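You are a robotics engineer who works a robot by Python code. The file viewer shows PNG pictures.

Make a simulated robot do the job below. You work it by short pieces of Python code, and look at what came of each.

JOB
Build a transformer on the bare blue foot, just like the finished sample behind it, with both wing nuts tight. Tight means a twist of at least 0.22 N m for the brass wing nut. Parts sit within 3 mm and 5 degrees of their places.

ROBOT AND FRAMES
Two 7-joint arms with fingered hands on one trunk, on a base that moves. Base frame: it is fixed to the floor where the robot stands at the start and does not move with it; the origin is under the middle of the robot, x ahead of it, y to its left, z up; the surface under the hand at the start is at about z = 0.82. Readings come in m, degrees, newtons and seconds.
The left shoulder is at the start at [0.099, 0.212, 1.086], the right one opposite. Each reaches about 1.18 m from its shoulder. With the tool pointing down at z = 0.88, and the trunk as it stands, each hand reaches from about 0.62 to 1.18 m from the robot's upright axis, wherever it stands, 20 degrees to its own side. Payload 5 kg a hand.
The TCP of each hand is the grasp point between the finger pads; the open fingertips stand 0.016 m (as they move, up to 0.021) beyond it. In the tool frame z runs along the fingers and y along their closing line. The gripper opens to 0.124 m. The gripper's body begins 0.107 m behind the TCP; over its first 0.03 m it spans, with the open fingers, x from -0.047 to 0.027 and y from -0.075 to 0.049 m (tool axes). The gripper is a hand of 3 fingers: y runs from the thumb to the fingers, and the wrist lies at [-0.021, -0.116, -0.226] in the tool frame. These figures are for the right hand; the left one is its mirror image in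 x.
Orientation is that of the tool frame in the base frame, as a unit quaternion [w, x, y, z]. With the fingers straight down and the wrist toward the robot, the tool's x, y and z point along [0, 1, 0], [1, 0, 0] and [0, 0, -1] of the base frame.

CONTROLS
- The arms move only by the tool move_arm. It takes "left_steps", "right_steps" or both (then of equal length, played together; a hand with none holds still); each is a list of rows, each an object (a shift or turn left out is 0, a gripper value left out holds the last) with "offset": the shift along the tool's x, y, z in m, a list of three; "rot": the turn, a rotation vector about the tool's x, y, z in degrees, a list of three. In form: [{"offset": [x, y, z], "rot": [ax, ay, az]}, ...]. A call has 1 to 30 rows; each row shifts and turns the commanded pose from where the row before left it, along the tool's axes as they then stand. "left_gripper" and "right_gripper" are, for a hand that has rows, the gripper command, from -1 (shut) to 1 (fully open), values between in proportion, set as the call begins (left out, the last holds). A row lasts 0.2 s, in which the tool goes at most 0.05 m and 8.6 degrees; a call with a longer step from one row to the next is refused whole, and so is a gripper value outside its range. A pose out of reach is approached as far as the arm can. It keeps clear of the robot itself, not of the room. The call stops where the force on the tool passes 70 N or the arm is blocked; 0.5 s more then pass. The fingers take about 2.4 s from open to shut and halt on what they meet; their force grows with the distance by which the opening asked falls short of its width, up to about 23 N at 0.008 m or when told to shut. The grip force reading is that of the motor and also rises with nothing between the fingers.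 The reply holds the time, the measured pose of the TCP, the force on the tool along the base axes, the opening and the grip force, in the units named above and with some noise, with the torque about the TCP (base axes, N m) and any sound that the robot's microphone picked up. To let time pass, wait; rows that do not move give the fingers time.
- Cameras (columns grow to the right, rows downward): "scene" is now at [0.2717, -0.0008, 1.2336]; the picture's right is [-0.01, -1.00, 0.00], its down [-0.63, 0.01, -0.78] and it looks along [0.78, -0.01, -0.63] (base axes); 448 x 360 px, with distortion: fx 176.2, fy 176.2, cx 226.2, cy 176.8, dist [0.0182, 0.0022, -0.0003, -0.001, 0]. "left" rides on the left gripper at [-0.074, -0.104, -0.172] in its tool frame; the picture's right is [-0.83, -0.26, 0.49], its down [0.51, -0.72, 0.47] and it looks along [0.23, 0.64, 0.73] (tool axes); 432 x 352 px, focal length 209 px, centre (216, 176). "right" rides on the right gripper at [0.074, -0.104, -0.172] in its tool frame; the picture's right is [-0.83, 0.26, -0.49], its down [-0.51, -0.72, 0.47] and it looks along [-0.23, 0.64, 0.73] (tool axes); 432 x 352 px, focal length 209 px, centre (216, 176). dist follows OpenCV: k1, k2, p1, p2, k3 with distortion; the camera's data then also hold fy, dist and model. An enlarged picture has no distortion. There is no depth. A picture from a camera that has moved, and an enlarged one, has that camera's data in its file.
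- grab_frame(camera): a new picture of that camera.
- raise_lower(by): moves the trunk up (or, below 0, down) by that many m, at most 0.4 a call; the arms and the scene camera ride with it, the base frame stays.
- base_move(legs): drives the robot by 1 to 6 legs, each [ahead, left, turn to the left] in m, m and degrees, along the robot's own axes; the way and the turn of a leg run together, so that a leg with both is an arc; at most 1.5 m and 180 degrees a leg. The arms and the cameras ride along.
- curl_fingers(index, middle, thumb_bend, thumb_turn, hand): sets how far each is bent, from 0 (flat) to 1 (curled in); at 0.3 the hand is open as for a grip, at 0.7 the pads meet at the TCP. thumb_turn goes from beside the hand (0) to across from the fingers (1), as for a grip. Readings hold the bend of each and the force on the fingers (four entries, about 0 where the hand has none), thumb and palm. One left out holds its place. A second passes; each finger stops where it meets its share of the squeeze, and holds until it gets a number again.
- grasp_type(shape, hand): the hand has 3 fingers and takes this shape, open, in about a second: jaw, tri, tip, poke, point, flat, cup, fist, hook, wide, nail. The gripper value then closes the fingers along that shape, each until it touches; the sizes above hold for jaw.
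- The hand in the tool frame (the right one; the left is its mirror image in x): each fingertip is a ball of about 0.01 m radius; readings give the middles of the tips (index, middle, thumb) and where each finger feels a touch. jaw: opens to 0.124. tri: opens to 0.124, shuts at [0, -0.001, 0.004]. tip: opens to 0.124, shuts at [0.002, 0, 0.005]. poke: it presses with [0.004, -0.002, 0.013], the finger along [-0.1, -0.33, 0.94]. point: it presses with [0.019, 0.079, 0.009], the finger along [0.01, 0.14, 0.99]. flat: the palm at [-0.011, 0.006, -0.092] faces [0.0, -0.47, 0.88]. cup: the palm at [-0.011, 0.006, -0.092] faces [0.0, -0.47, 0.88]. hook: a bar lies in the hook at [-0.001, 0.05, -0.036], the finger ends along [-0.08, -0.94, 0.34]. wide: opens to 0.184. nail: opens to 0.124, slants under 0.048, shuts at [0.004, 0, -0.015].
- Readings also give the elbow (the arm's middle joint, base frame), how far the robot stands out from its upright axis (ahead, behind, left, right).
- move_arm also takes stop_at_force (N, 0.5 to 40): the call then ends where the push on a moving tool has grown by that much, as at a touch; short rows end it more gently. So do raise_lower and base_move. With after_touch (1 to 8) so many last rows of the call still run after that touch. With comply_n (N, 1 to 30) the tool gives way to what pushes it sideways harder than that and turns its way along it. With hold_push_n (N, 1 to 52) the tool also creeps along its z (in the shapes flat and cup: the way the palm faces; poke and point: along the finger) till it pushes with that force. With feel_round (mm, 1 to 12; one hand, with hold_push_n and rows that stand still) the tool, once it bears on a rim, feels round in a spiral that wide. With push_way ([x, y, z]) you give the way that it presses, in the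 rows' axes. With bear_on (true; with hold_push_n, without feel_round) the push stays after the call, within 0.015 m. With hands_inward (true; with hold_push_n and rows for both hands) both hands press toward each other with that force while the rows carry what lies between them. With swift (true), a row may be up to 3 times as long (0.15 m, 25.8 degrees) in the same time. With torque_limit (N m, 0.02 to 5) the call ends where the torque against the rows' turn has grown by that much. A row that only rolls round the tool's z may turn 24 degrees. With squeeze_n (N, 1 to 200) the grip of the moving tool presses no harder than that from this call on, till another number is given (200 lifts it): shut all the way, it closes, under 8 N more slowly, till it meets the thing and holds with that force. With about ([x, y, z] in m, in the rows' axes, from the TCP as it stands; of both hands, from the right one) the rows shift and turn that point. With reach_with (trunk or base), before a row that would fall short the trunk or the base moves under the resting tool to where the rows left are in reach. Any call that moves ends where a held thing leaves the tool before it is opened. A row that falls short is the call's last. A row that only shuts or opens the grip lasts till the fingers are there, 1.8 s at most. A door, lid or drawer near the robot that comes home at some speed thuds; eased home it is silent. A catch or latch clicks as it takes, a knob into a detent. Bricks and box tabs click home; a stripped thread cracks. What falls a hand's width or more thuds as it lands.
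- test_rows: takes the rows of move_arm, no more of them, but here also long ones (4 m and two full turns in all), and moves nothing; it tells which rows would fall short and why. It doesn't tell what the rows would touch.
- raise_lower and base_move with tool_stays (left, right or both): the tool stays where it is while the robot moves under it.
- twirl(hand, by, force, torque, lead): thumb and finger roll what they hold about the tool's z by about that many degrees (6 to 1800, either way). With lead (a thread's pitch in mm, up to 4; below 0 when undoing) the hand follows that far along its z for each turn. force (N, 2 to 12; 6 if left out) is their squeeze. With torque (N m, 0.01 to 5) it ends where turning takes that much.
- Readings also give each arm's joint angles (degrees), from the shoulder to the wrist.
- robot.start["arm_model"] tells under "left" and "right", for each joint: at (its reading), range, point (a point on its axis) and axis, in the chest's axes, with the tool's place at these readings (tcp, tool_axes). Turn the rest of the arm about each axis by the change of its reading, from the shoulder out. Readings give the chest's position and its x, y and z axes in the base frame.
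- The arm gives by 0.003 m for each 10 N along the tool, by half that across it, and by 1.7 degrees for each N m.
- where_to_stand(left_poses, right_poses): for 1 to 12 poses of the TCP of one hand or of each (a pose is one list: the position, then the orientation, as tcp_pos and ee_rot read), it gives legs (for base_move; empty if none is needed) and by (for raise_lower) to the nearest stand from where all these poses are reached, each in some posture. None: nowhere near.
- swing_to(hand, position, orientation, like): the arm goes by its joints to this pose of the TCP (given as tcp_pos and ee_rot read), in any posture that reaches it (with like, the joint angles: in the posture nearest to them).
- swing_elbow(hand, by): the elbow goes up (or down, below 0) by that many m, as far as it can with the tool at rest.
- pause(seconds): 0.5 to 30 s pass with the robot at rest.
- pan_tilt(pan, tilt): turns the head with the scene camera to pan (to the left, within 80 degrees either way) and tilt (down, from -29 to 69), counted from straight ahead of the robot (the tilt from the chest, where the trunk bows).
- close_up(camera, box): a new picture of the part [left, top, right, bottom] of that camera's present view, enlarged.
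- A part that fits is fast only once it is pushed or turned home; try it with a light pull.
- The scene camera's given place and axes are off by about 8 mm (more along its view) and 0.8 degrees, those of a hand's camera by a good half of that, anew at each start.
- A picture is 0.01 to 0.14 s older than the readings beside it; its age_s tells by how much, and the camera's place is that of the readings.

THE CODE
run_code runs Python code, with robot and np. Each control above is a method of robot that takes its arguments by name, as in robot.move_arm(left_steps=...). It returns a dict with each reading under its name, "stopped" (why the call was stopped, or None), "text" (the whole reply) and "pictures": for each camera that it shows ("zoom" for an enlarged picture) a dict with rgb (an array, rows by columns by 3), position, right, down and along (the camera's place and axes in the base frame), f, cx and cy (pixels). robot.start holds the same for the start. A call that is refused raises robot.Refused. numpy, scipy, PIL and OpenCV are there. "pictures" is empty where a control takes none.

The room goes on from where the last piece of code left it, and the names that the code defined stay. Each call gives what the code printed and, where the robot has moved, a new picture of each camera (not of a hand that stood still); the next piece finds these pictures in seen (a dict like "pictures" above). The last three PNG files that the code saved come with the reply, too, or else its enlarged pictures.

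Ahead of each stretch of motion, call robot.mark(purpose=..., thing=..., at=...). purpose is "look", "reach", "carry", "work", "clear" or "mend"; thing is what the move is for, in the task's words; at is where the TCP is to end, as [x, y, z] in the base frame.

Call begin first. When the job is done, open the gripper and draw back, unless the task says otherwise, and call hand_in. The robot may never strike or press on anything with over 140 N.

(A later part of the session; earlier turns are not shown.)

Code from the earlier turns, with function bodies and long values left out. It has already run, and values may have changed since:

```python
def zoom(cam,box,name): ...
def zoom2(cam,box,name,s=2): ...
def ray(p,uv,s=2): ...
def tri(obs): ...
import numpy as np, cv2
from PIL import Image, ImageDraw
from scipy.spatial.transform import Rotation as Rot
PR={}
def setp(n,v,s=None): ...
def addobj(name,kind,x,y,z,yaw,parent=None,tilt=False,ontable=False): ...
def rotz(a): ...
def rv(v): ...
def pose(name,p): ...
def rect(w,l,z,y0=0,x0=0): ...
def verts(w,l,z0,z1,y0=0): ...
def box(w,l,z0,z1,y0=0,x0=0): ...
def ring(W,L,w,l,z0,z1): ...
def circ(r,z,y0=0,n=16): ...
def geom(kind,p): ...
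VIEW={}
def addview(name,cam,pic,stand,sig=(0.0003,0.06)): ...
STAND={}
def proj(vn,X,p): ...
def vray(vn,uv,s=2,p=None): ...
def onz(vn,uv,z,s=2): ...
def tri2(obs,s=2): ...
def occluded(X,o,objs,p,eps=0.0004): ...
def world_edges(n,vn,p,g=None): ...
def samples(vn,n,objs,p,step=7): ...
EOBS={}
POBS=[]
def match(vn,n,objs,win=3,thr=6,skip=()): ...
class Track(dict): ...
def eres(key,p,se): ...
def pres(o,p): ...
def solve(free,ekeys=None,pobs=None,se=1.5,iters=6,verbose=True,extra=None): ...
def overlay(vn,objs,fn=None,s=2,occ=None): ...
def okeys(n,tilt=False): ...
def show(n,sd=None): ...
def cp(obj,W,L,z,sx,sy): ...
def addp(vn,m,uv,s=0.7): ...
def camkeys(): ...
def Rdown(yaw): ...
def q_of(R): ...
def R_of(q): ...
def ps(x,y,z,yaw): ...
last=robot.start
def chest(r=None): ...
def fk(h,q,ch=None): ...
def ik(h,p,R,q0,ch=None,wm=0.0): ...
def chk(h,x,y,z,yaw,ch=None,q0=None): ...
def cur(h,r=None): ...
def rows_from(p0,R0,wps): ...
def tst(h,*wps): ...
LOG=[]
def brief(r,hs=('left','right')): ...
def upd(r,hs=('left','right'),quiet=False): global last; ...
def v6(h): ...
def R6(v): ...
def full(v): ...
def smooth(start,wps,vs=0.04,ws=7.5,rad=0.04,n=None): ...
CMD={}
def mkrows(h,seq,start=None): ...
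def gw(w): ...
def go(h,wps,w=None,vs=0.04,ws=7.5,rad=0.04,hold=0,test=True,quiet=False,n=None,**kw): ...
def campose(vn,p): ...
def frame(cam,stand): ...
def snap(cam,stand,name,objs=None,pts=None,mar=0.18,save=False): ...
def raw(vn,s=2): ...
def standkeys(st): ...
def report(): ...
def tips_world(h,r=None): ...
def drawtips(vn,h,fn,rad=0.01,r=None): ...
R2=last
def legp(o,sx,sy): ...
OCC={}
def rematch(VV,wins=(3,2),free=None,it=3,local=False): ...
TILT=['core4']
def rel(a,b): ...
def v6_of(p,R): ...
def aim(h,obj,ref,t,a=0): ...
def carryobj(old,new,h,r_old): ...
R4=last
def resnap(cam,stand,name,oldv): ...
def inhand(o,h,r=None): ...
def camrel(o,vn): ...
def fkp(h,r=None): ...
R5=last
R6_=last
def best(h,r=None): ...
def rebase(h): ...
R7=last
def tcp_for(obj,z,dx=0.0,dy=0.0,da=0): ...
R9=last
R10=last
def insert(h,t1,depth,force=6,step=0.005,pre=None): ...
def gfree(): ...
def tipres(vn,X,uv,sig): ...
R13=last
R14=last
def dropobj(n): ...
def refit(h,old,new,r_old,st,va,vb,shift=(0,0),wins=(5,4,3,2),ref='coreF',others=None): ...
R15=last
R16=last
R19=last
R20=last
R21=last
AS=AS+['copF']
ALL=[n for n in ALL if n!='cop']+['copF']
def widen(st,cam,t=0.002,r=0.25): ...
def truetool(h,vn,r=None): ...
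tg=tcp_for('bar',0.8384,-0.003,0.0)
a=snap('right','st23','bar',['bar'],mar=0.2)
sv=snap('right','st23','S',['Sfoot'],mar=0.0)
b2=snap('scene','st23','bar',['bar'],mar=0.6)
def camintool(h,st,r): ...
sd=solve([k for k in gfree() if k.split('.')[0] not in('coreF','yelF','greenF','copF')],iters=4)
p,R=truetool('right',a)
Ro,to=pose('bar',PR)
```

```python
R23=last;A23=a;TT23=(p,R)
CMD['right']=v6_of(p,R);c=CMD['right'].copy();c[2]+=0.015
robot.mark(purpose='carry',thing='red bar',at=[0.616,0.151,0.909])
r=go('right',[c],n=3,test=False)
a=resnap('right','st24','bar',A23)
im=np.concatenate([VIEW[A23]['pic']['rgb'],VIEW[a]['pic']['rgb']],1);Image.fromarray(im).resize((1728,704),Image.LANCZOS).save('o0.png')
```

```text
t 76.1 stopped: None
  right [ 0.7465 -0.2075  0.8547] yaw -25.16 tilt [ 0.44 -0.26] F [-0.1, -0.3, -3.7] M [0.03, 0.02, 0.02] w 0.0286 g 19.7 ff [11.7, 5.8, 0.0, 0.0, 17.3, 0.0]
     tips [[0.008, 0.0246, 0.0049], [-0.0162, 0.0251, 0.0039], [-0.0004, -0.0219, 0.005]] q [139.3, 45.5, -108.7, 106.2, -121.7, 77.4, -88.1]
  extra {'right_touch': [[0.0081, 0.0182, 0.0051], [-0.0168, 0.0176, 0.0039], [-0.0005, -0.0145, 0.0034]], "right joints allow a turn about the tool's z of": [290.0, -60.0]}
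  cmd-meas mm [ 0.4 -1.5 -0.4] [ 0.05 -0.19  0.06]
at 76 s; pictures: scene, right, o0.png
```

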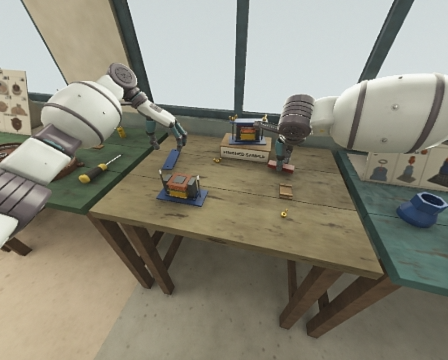

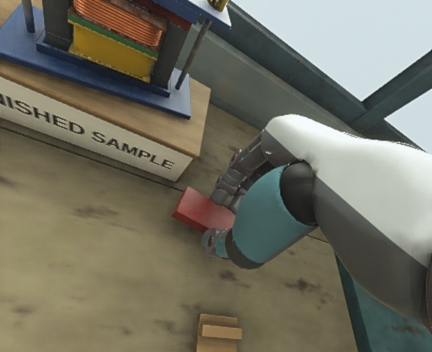

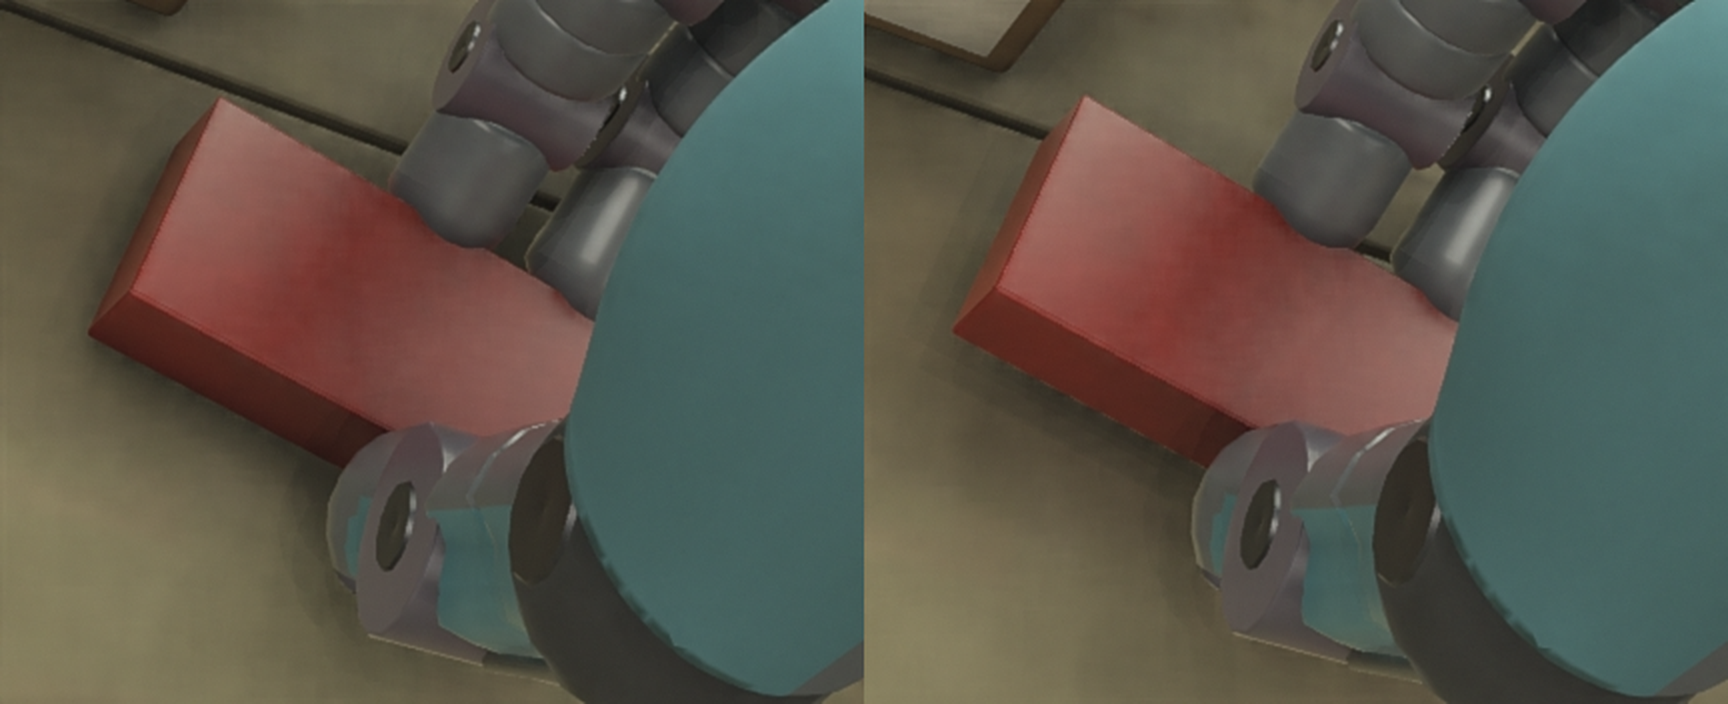

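```python
Rt=TT23[1];pt=TT23[0];Ro,to=pose('bar',PR)
inh=(Rt.T@Ro,Rt.T@(to-pt))
def tool_for(inh,ref,t,a=0):
    Rr,tr=pose(ref,PR);Rd=Rr@rotz(a);td=tr+Rr@np.array(t,float);R=Rd@inh[0].T;return v6_of(td-R@inh[1],R)
def newheld(name,kind,h,inh):
    p,R=cur(h);p=best(h);Ro=R@inh[0];t=p+R@inh[1]
    yaw=np.degrees(np.arctan2(Ro[1,0],Ro[0,0]));e=np.degrees(Rot.from_matrix(rotz(-yaw)@Ro).as_rotvec())
    addobj(name,kind,*t,yaw);PR[name+'.rx']=e[0];PR[name+'.ry']=e[1];TILT.append(name)
tg=tool_for(inh,'coreF',[0,-0.002,PR['H']+0.009]);print(tg)
c=CMD['right']
r=go('right',[np.r_[c[:2],0.965,c[3:]],np.r_[tg[:2],0.97,tg[3:]],tg],vs=0.032,rad=0.028)
newheld('b25','bar','right',inh);R25=last
a=snap('right','st25','gc',['b25','foot'],mar=0.0);b=snap('scene','st25','gc',['b25','foot'],mar=0.1)
OCC[a]=OCC[b]=['b25']+AS
overlay(a,OCC[a],'o0');overlay(b,OCC[a],'o1')
```

```text
[  0.6145   0.1484   0.9178 -13.7286  -0.3668  -0.4563]
t 80.6 stopped: None
  right [0.611  0.1491 0.9223] yaw -13.65 tilt [ 0.39 -0.13] F [0.7, 0.7, -4.0] M [-0.01, -0.01, -0.03] w 0.0279 g 20.0 ff [11.5, 5.2, 0.0, 0.1, 16.6, 0.0]
     tips [[0.0083, 0.0239, 0.0051], [-0.0162, 0.0251, 0.0039], [-0.0004, -0.0219, 0.005]] q [143.3, 12.5, -100.4, 108.0, -111.3, 90.8, -70.4]
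  extra {'right_touch': [[0.0079, 0.0182, 0.0045], [-0.0158, 0.0182, 0.004], [-0.0004, -0.0138, 0.0033]], "right joints allow a turn about the tool's z of": [280.0, -80.0]}
  cmd-meas mm [ 3.5 -0.7 -4.5] [-0.08 -0.24 -0.06]
at 81 s; pictures: scene, right, o0.png, o1.png
```

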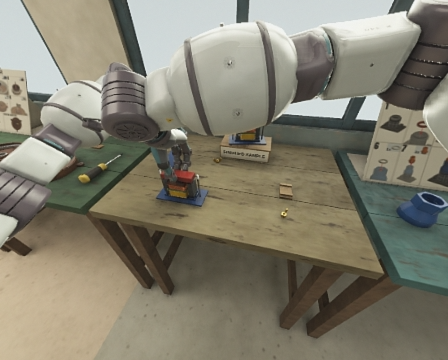

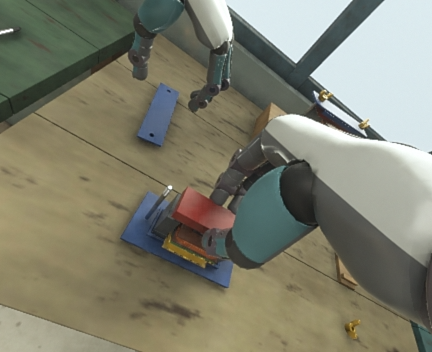

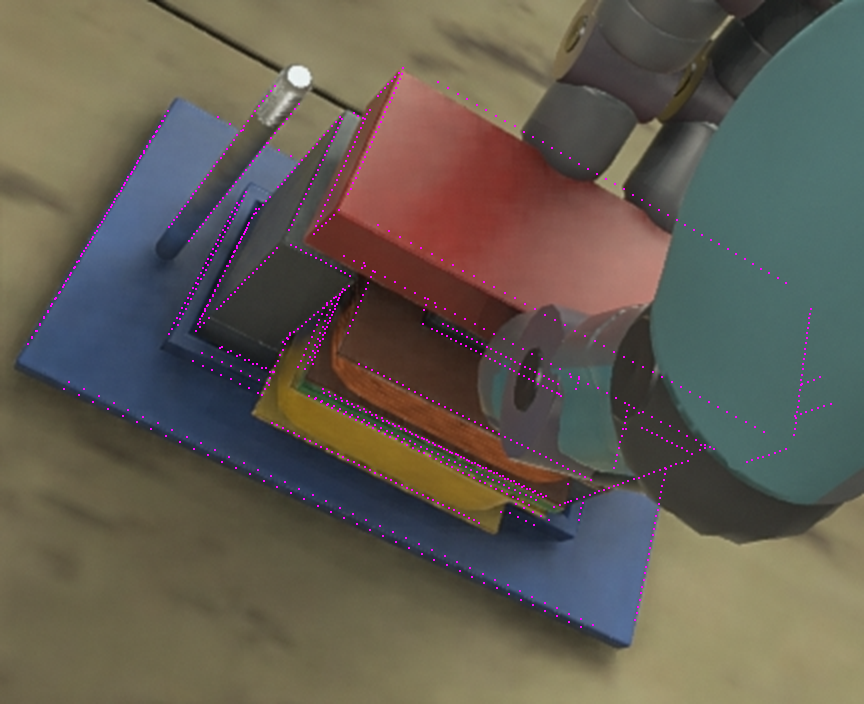

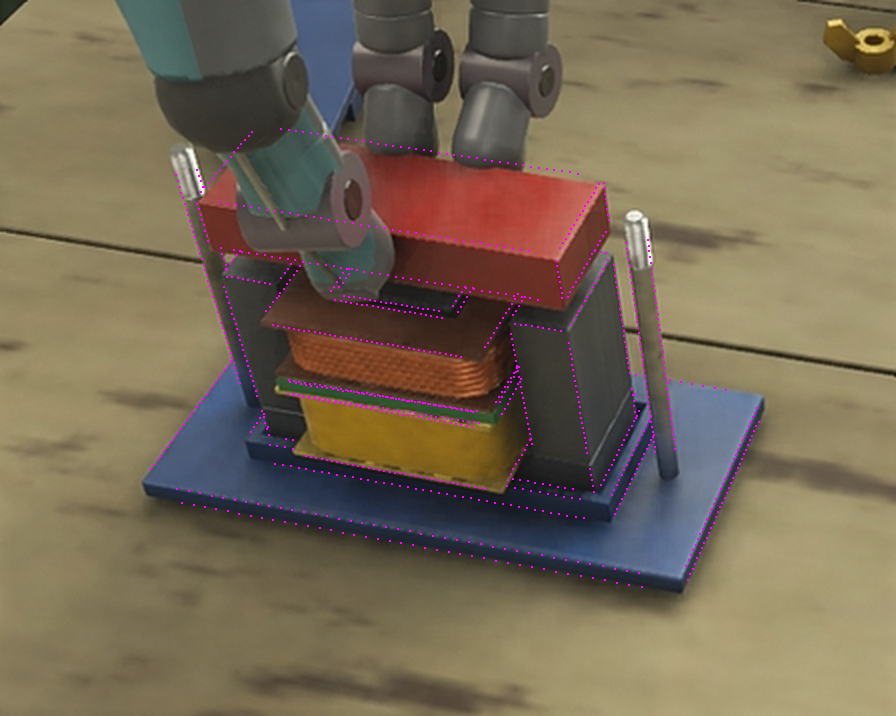

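```python
VIEW[a]['masks']=[[(864,0),(560,0),(515,135),(590,190),(670,235),(650,300),(540,300),(475,350),(490,460),(620,500),(740,550),(864,500)]]
VIEW[b]['masks']=[[(110,0),(300,0),(370,170),(400,260),(380,305),(315,300),(235,240),(215,150),(150,100)],[(350,0),(570,0),(530,175),(365,160)]]
for m,uv in ((cp('b25','T','L',['bh'],1,1),(402,69)),(cp('b25','T','L',['bh'],-1,1),(337,212)),(cp('b25','T','L',[],-1,1),(305,243))): addp(a,m,uv,1.0)
for m,uv in ((cp('b25','T','L',['bh'],1,-1),(606,183)),(cp('b25','T','L',['bh'],-1,-1),(558,261)),(cp('b25','T','L',[],-1,-1),(563,309)),(cp('b25','T','L',['bh'],-1,1),(201,202))): addp(b,m,uv,1.0)
widen('st25','right',0.002,0.15)
rematch({a:AS,b:AS},(4,3),free=standkeys('st25'),local=True)
solve(okeys('b25',True),ekeys=[],pobs=[o for o in POBS if o[0] in(a,b)])
sd=rematch({a:OCC[a],b:OCC[a]},(3,2),free=okeys('b25',True)+standkeys('st25')+[n+'.'+k for n in('coreF','copF') for k in 'xya']+['copF.z'],local=True)
rel('b25','coreF');rel('b25','foot');rel('coreF','foot');rel('copF','coreF');show('b25',sd);camrel('b25',a);camrel('bar',A23)
overlay(a,OCC[a],'o0');overlay(b,OCC[a],'o1')
```

```text
edge med px 0.44245921063669225 n 826
pt rms 1.753535977724557
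edge med px 0.37916774615398274 n 825
pt rms 1.6720824477134806
pt rms 0.4881835971322446
edge med px 0.32497809495347113 n 940
pt rms 0.6057996619548056
edge med px 0.2966463709091079 n 927
pt rms 0.6342757874764968
b25 in coreF [-3.47 -1.85 72.75] rot [0.64 0.87 0.33]
b25 in foot [-3.61 -1.33 80.09] rot [0.64 0.87 0.1 ]
coreF in foot [-0.13  0.51  7.35] rot [ 0.    0.   -0.23]
copF in coreF [ 0.35 -0.1  42.36] rot [0.  0.  0.6]
b25 [0.6117 0.1472 0.9015] yaw -13.17 up [ 0.7  -0.82] [0.3, 0.19, 0.31, 0.31, 0.36, 0.5]
b25 in cam [ -1.54  53.93 230.97]
bar in cam [ -1.26  53.58 229.8 ]
at 81 s; pictures: o0.png, o1.png
```

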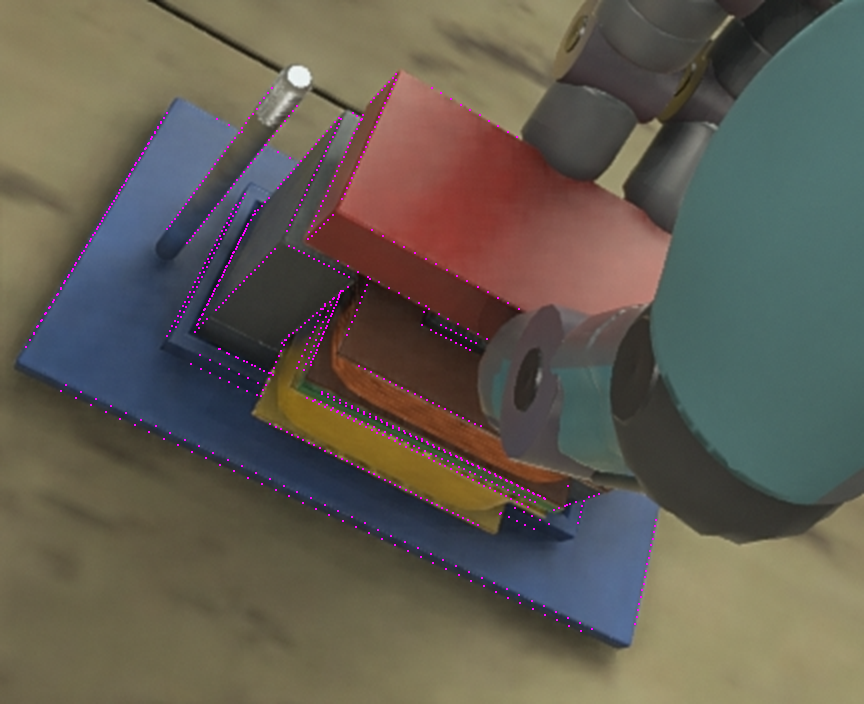

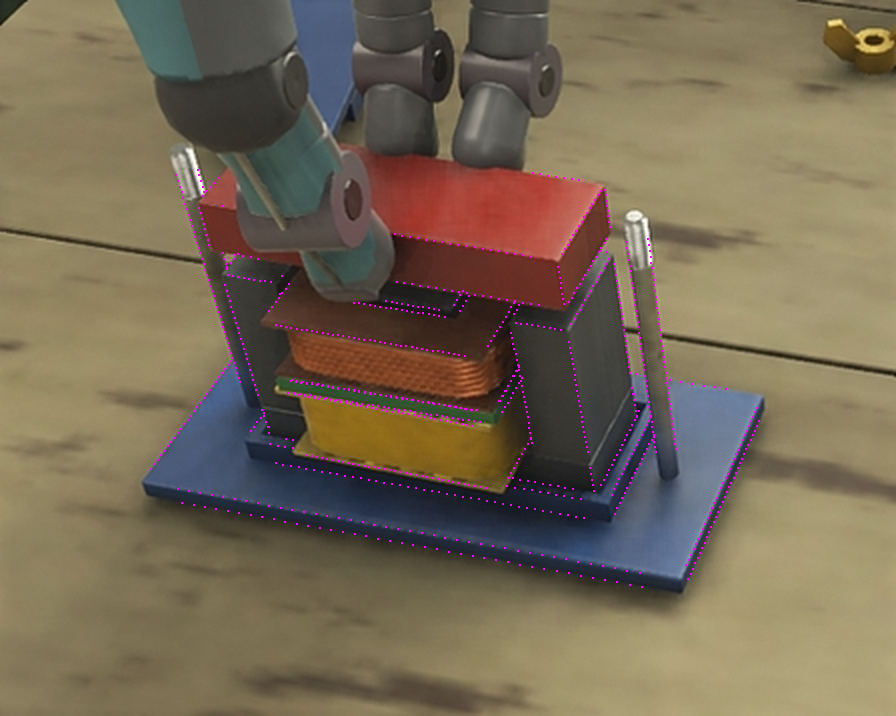

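```python
t1=aim('right','b25','foot',[0,0.0003,PR['coreF.z']+PR['H']+0.0035]);print(t1-CMD['right'])
r=go('right',[t1],n=3,test=False)
a,b=refit('right','b25','b26',R25,'st26',a,b,(5,12),ref='foot');R26=last
```

```text
[ 0.0037  0.001  -0.0071 -0.0982 -0.8268 -0.6933]
t 81.4 stopped: None
  right [0.6146 0.1503 0.9134] yaw -13.64 tilt [ 0.75 -0.58] F [0.3, -0.1, -2.8] M [0.01, 0.0, 0.0] w 0.0279 g 19.9 ff [11.4, 5.2, 0.0, 0.0, 16.6, 0.0]
     tips [[0.0083, 0.0239, 0.0051], [-0.0162, 0.0251, 0.0039], [-0.0004, -0.0219, 0.005]] q [142.9, 11.9, -101.1, 107.5, -112.2, 90.7, -70.3]
  extra {'right_touch': [[0.0073, 0.0178, 0.0048], [-0.0159, 0.018, 0.0042], [0.0003, -0.0141, 0.0034]], "right joints allow a turn about the tool's z of": [280.0, -80.0]}
  cmd-meas mm [ 3.6 -1.  -2.7] [-0.18 -0.61 -0.4 ]
edge med px 1.0669279291909723 n 847
edge med px 0.4650945146985172 n 820
edge med px 0.3024728230930835 n 931
edge med px 0.2841165314146243 n 917
b26 in foot [-0.32  0.91 72.77] rot [0.8  0.22 0.4 ]
b26 in cam [ -1.8   53.92 231.25]
at 81 s; pictures: scene, right, o0.png, o1.png
```

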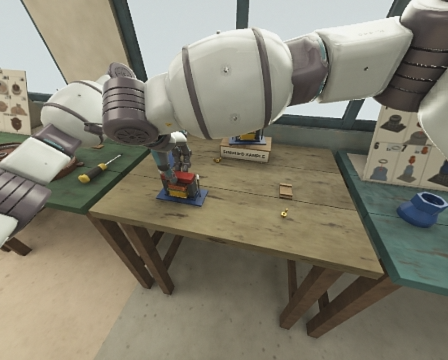

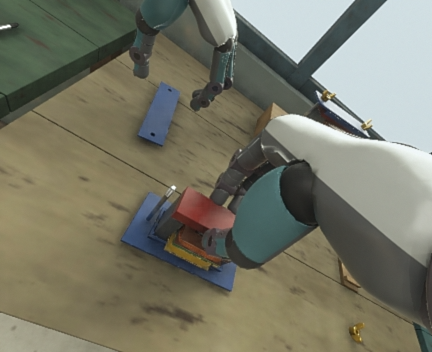

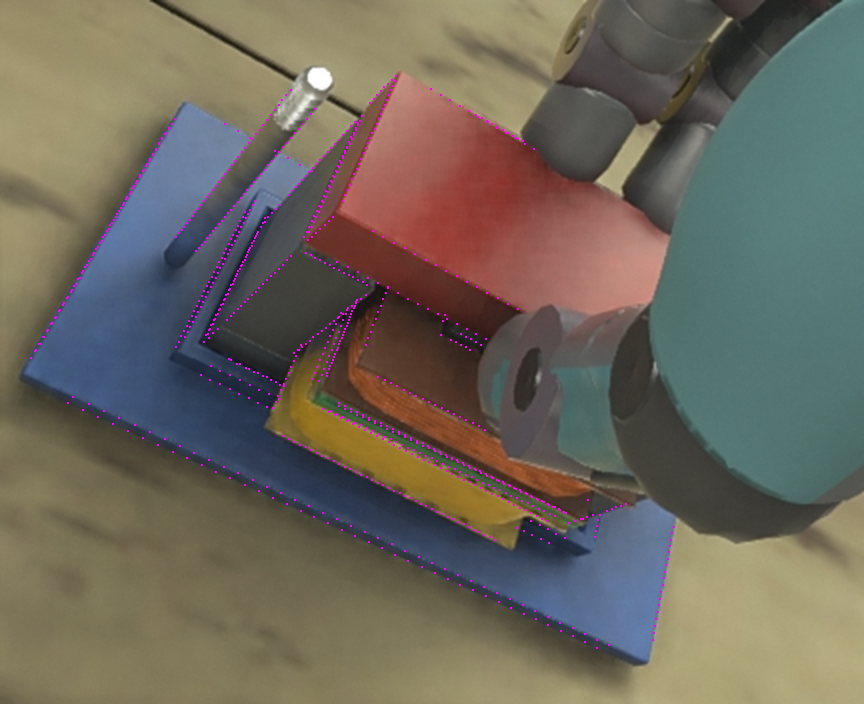

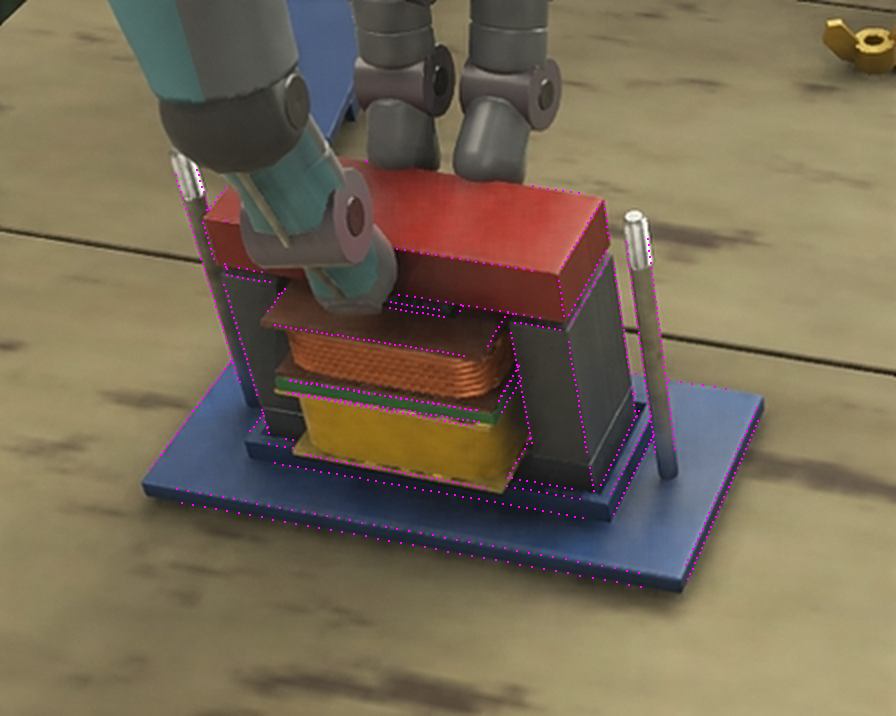

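```python
t1=aim('right','b26','foot',[0,0.0005,0.0715]);print(t1-CMD['right'])
r=insert('right',t1,0.0045,5,step=0.0025)
a,b=refit('right','b26','b27',R26,'st27',a,b,(3,8),ref='foot');R27=last
```

```text
[ 0.0002 -0.0003 -0.0013 -0.3961 -0.8348 -0.0149]
t 82.8 stopped: stopped in row 3 (right hand): the force on the tool changed by as much as was asked; the commanded pose now lies on the row's line, as far along as the tool got
  right [0.6156 0.1508 0.9114] yaw -14.11 tilt [ 1.2  -1.54] F [0.2, -0.4, -2.6] M [0.06, 0.04, 0.0] w 0.028 g 20.0 ff [11.6, 5.6, 0.0, 0.1, 17.0, 0.1]
     tips [[0.0083, 0.0239, 0.0051], [-0.0162, 0.0254, 0.005], [-0.0004, -0.0219, 0.005]] q [143.0, 11.3, -101.6, 107.2, -112.4, 91.5, -69.9]
  extra {'right_touch': [[0.0077, 0.0185, 0.005], [-0.0156, 0.0184, 0.0037], [0.0005, -0.0138, 0.0033]], "right joints allow a turn about the tool's z of": [280.0, -80.0], 'stopped in row 3 (right hand)': "the force on the tool changed by as much as was asked; the commanded pose now lies on the row's line, as far along as the tool got"}
fk [0.6156 0.1509 0.9112] best [0.6158 0.1504 0.9108]
edge med px 0.47262444168781614 n 835
edge med px 0.36850056987708846 n 823
edge med px 0.32003518128360847 n 934
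edge med px 0.3014599327490478 n 923
b27 in foot [ 0.59  0.82 70.19] rot [ 0.58 -0.12  0.48]
b27 in cam [ -1.65  53.89 230.96]
at 83 s; pictures: scene, o0.png, o1.png
```

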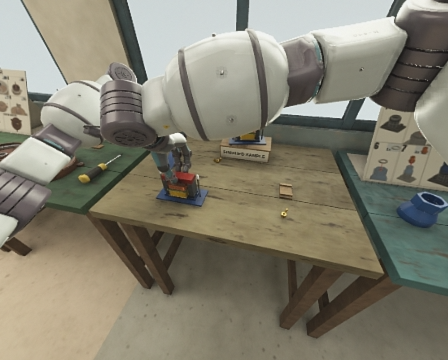

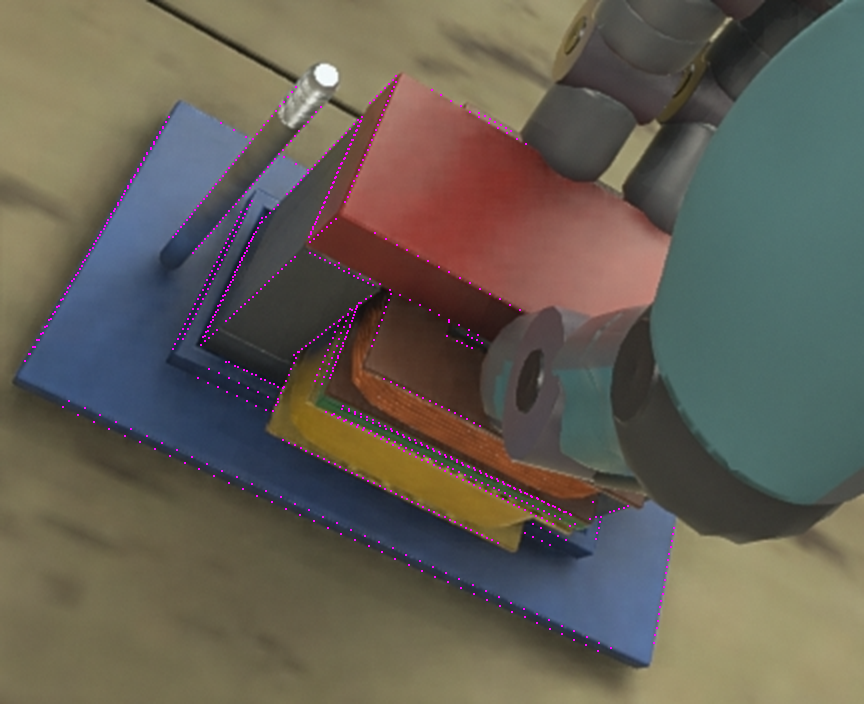

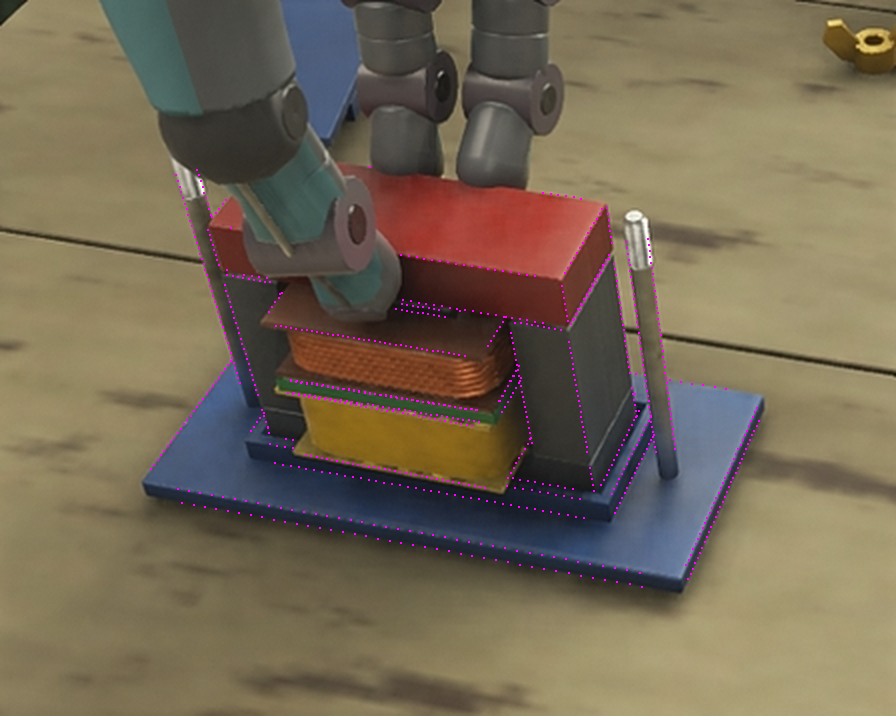

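```python
c=CMD['right'].copy();c[2]-=0.002
r=go('right',[c],n=2,test=False)
robot.mark(purpose='clear',thing='red bar',at=[0.616,0.15,0.975])
r=go('right',[CMD['right']],w=0.055,n=1,test=False,quiet=True)
c=CMD['right']
for yaw in (15,25,35): tst('right',(c[0],c[1],0.98,c[3]),(0.5275,-0.168,0.99,yaw),(0.5275,-0.168,0.83,yaw))
```

```text
t 83.3 stopped: None
  right [0.6157 0.1508 0.9112] yaw -14.11 tilt [ 1.27 -1.63] F [-0.7, -0.1, 0.7] M [0.05, 0.05, -0.06] w 0.028 g 19.4 ff [11.6, 5.5, 0.0, 0.0, 17.3, 0.0]
     tips [[0.0083, 0.0239, 0.0051], [-0.0162, 0.0254, 0.005], [-0.0004, -0.0219, 0.005]] q [142.9, 11.3, -101.6, 107.2, -112.5, 91.5, -69.9]
  extra {'right_touch': [[0.0085, 0.0183, 0.0046], [-0.0159, 0.0178, 0.004], [-0.0001, -0.0143, 0.0032]], "right joints allow a turn about the tool's z of": [280.0, -80.0]}
  cmd-meas mm [ 0.1 -0.4 -2.4] [-0.    0.09  0.07]
right (0.5275, -0.168, 0.83, 15) -> every row is in reach
right fingertips at the last pose, as now bent (base frame): [[0.562, -0.151, 0.823], [0.568, -0.173, 0.823], [0.491, -0.179, 0.826]]
right (0.5275, -0.168, 0.83, 25) -> every row is in reach
right fingertips at the last pose, as now bent (base frame): [[0.558, -0.145, 0.823], [0.568, -0.166, 0.823], [0.493, -0.186, 0.826]]
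right (0.5275, -0.168, 0.83, 35) -> every row is in reach
right fingertips at the last pose, as now bent (base frame): [[0.554, -0.14, 0.823], [0.567, -0.159, 0.823], [0.496, -0.191, 0.826]]
at 86 s; pictures: scene, right
```

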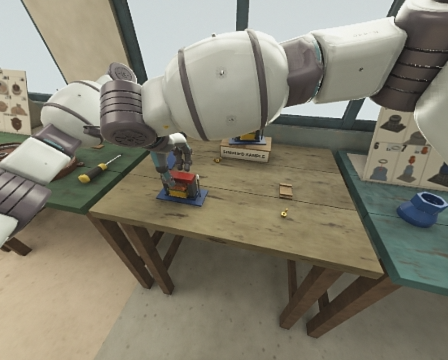

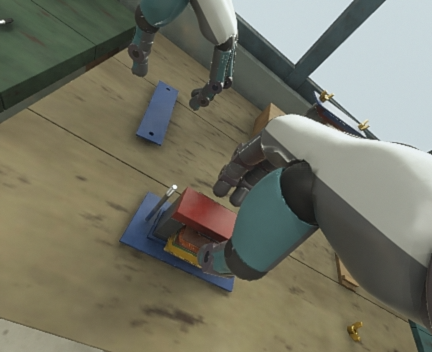

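```python
addobj('barF','bar',0.0006,0.0008,0.0697,0.4,parent='foot');AS=AS+['barF'];ALL=[n for n in ALL if n!='bar']+['barF']
a=resnap('right','st28','x',a);b=resnap('scene','st28','x',b)
VIEW[a]['masks']=[[(864,0),(560,0),(515,135),(590,190),(670,235),(640,350),(500,350),(420,420),(430,540),(620,580),(740,600),(864,560)]]
VIEW[b]['masks']=[[(90,0),(300,0),(350,170),(385,300),(370,380),(290,380),(225,290),(200,170),(150,130)],[(350,0),(590,0),(560,160),(365,160)]]
OCC[a]=OCC[b]=AS;widen('st28','right',0.002,0.15)
tw=tips_world('left');R28=last
sr_=snap('right','st28','strap',pts=np.r_[world_edges('strap',a,PR).reshape(-1,3),tw],mar=0.2);ss_=snap('scene','st28','strap',pts=np.r_[world_edges('strap',a,PR).reshape(-1,3),tw],mar=0.3)
OCC[sr_]=OCC[ss_]=['strap']
sd=rematch({a:AS,b:AS,sr_:['strap'],ss_:['strap']},(5,3,2),free=okeys('barF')+standkeys('st28'),local=True);rel('barF','foot');show('barF',sd)
overlay(a,AS,'o0');drawtips(sr_,'left','o1',0.009);drawtips(ss_,'left','o2',0.009)
c=CMD['right']
robot.mark(purpose='reach',thing='near wing nut',at=[0.5275,-0.168,0.99])
r=go('right',[np.r_[c[:2],0.985,c[3:]],(0.5275,-0.168,0.99,30)],vs=0.042,rad=0.04)
```

```text
edge med px 0.3697794462840267 n 1126
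edge med px 0.32766149294307895 n 1094
edge med px 0.3201517640565883 n 1081
barF in foot [ 0.61  0.68 70.21] rot [0.   0.   0.19]
barF [0.6163 0.1482 0.8916] yaw -13.08 up [0. 0.] [0.28, 0.14, 0.33, 0.27, 0.0, 0.0]
t 88.5 stopped: None
  right [ 0.5275 -0.168   0.9932] yaw 30.10 tilt [-0.23 -0.4 ] F [0.7, -0.5, 0.1] M [-0.02, 0.0, 0.0] w 0.0548 g 0.0 ff [0.0, 0.0, 0.1, 0.1, 0.0, 0.1]
     tips [[0.0084, 0.0369, 0.0047], [-0.0154, 0.0371, 0.005], [-0.0011, -0.0376, 0.0031]] q [146.9, 66.1, -93.9, 132.5, -96.7, 66.6, -139.3]
  extra {"right joints allow a turn about the tool's z of": [320.0, -20.0]}
  cmd-meas mm [ 0.   0.  -3.2] [-0.1   0.4  -0.23]
at 89 s; pictures: scene, right, o0.png, o1.png, o2.png
```

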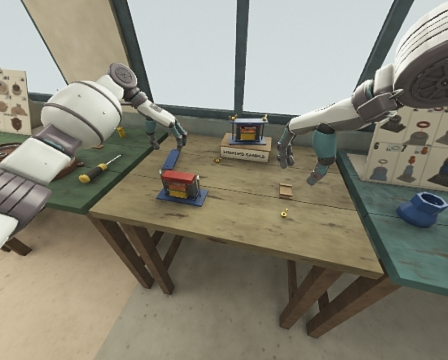

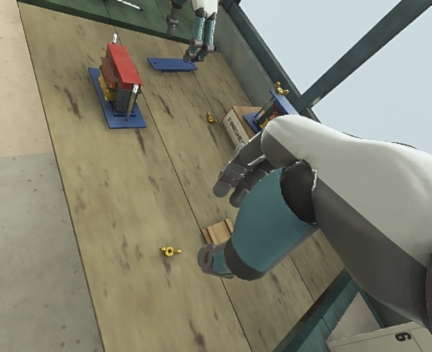

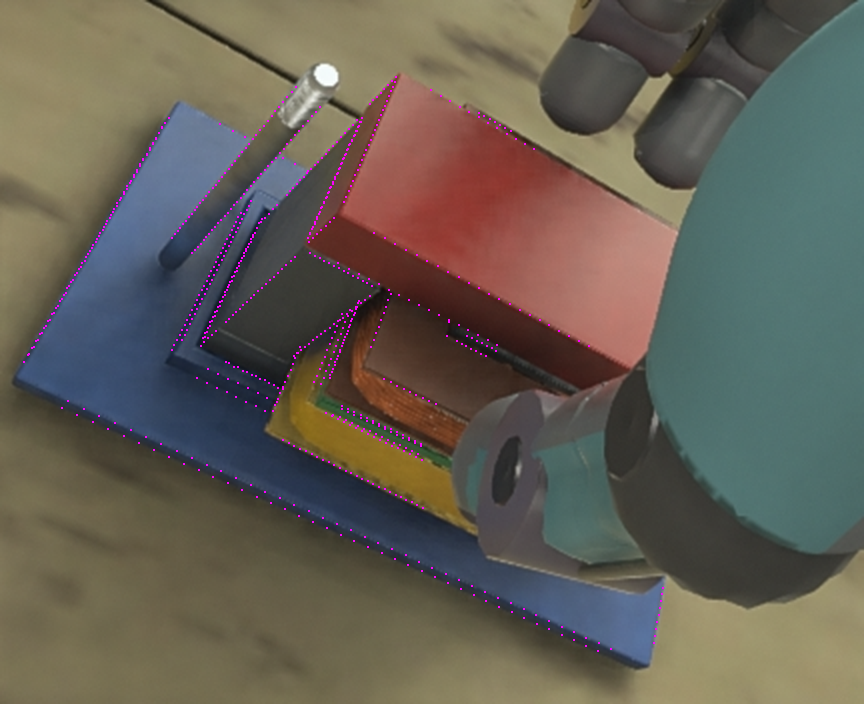

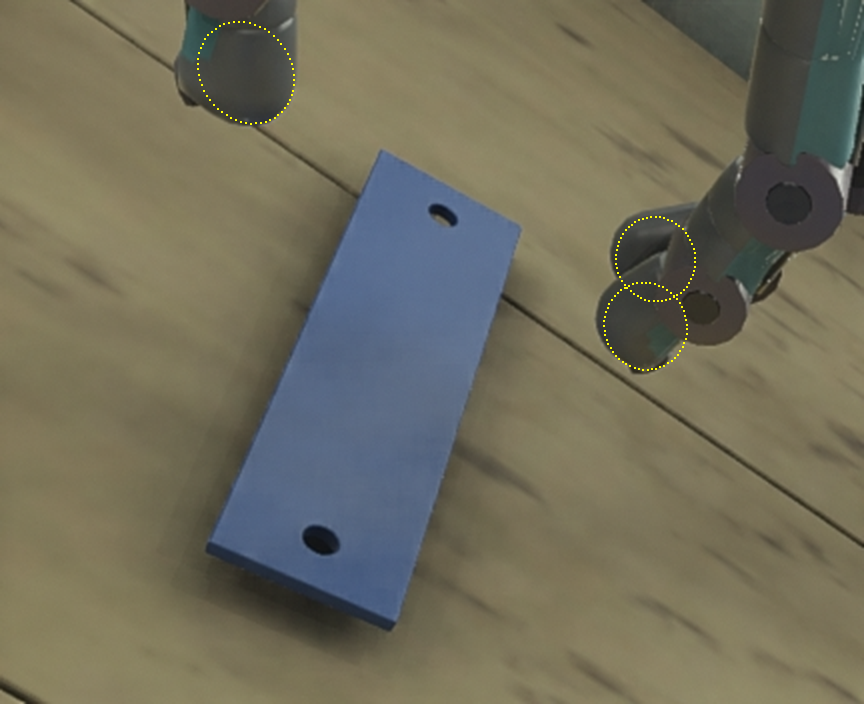

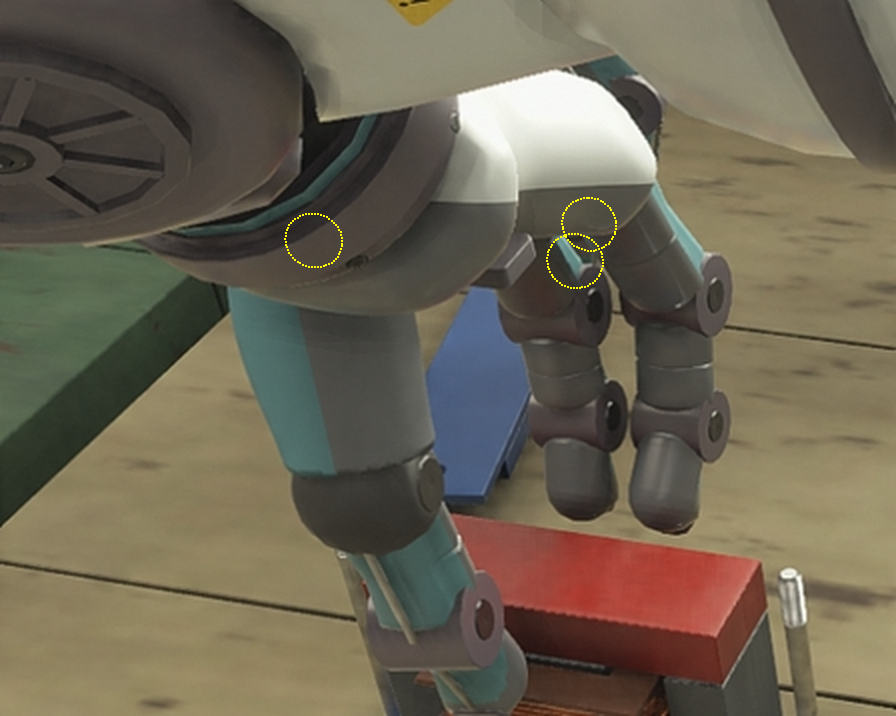

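```python
EOBS.pop((ss_,'strap'),None)
rebase('left');print(CMD['left'])
tg=tcp_for('strap',0.846,0.003,0.001)
robot.mark(purpose='reach',thing='blue strap',at=[float(tg[0]),float(tg[1]),0.837])
r=go('left',[tg],vs=0.02,w=0.058,quiet=True)
r=insert('left',CMD['left']-np.r_[0,0,0.003,0,0,0],0.012,2.5,step=0.003)
tw=tips_world('left');pts=np.r_[world_edges('strap',a,PR).reshape(-1,3),tw]
s1=snap('right','st29','strap',pts=pts,mar=0.2);s2=snap('scene','st29','strap',pts=pts,mar=0.3)
drawtips(s1,'left','o1',0.009);drawtips(s2,'left','o2',0.009)
```

```text
[  0.8225   0.2329   0.8883 -91.7187   0.0017   0.1146]
t 91.5 stopped: stopped in row 5 (left hand): the force on the tool changed by as much as was asked; the commanded pose now lies on the row's line, as far along as the tool got
  left [0.821  0.2324 0.8378] yaw -91.72 tilt [-0.11  0.  ] F [0.4, -0.9, 0.4] M [-0.02, 0.02, -0.05] w 0.0576 g 0.1 ff [0.0, 0.0, 0.1, 0.0, 0.0, 0.0]
     tips [[-0.009, 0.0392, 0.0046], [0.016, 0.0393, 0.0053], [-0.0002, -0.0397, 0.0036]] q [105.2, 31.2, -47.2, 58.7, 93.1, -94.3, -69.3]
  extra {"left joints allow a turn about the tool's z of": [50.0, -240.0], 'stopped in row 5 (left hand)': "the force on the tool changed by as much as was asked; the commanded pose now lies on the row's line, as far along as the tool got"}
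fk [0.8214 0.2332 0.837 ] best [0.8213 0.2323 0.8375]
at 92 s; pictures: scene, left, o1.png, o2.png
```

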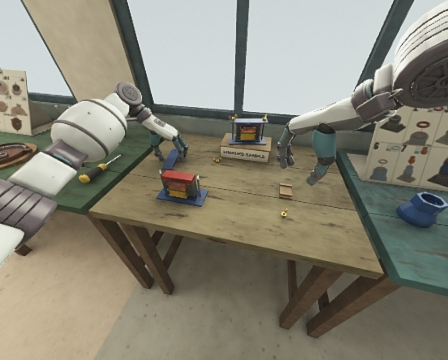

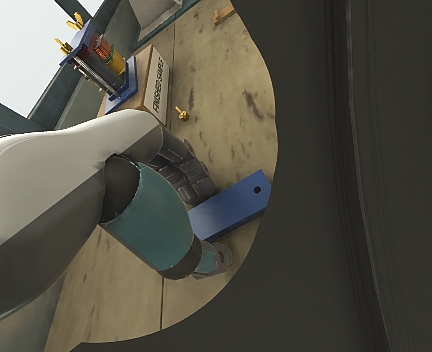

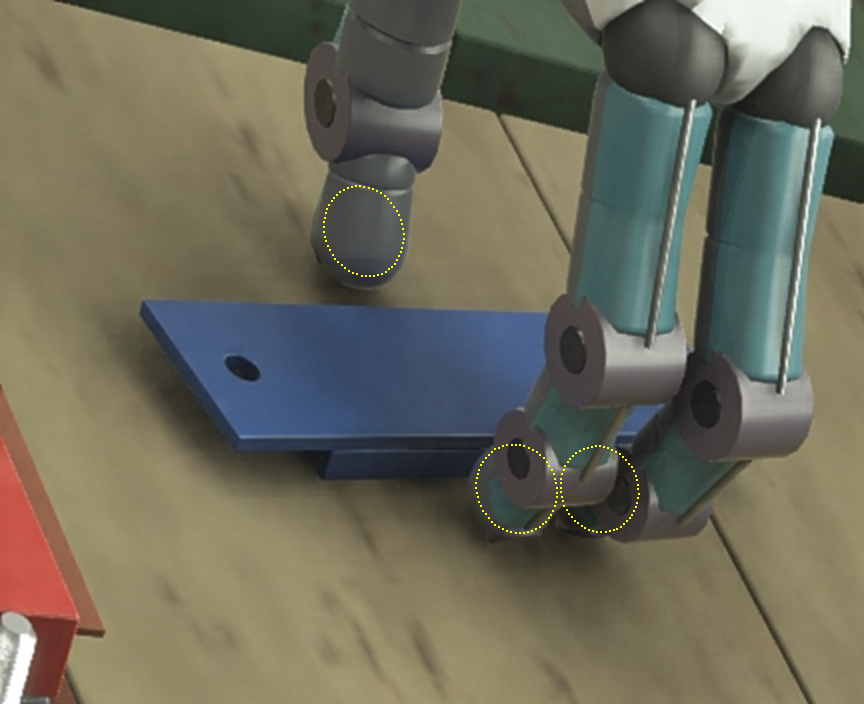

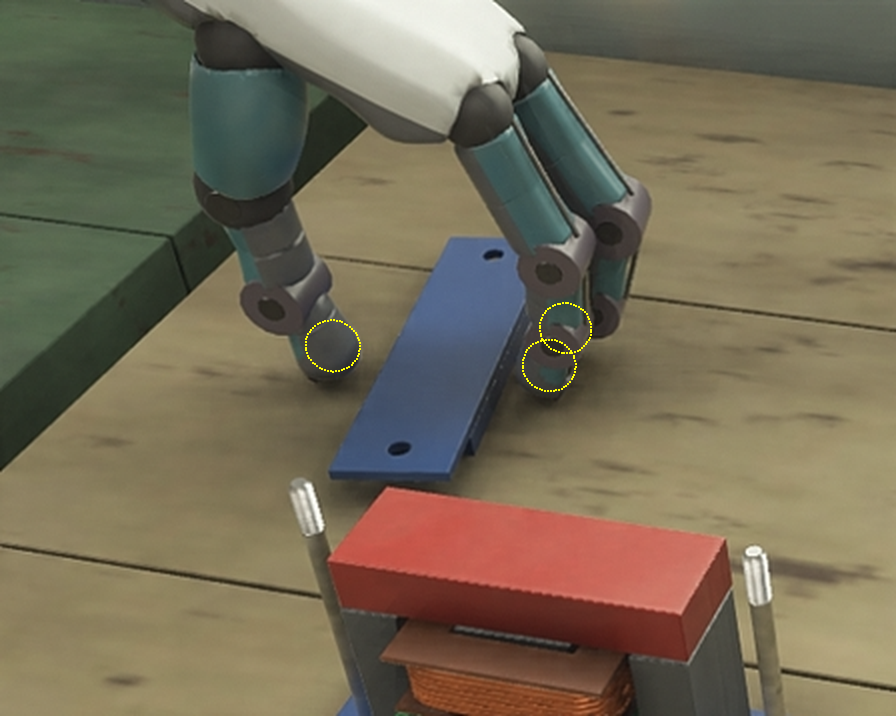

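```python
r=go('left',[CMD['left']],w=0,n=1,test=False,squeeze_n=14)
tw=tips_world('left')
s1=snap('right','st30','strap',pts=pts,mar=0.2);s2=snap('scene','st30','strap',pts=pts,mar=0.3);s3=snap('left','st30','strap',['strap'],mar=0.0)
overlay(s1,['strap'],'o0');overlay(s2,['strap'],'o1');overlay(s3,['strap'],'o2')
```

```text
t 92.5 stopped: None
  left [0.821  0.232  0.8379] yaw -91.72 tilt [-0.11  0.  ] F [-0.6, -1.2, 0.8] M [-0.05, 0.04, 0.01] w 0.0386 g 0.0 ff [1.2, 0.6, 0.1, 0.0, 0.4, 0.0]
     tips [[-0.0093, 0.0289, 0.0048], [0.0149, 0.0279, 0.0053], [-0.0012, -0.0314, 0.0041]] q [105.2, 31.2, -47.2, 58.7, 93.1, -94.3, -69.3]
  extra {'left_mean force': [-0.13, -0.41, 0.47], 'left_touch': [[-0.0122, 0.0268, 0.0128], [0.0154, 0.0198, 0.0054], [0.0001, -0.0217, 0.0049]], 'right_mean force': [0.08, 0.13, -0.05], "left joints allow a turn about the tool's z of": [50.0, -240.0]}
  cmd-meas mm [ 0.3  0.3 -0.4] [0. 0. 0.]
at 92 s; pictures: scene, left, o0.png, o1.png, o2.png
```

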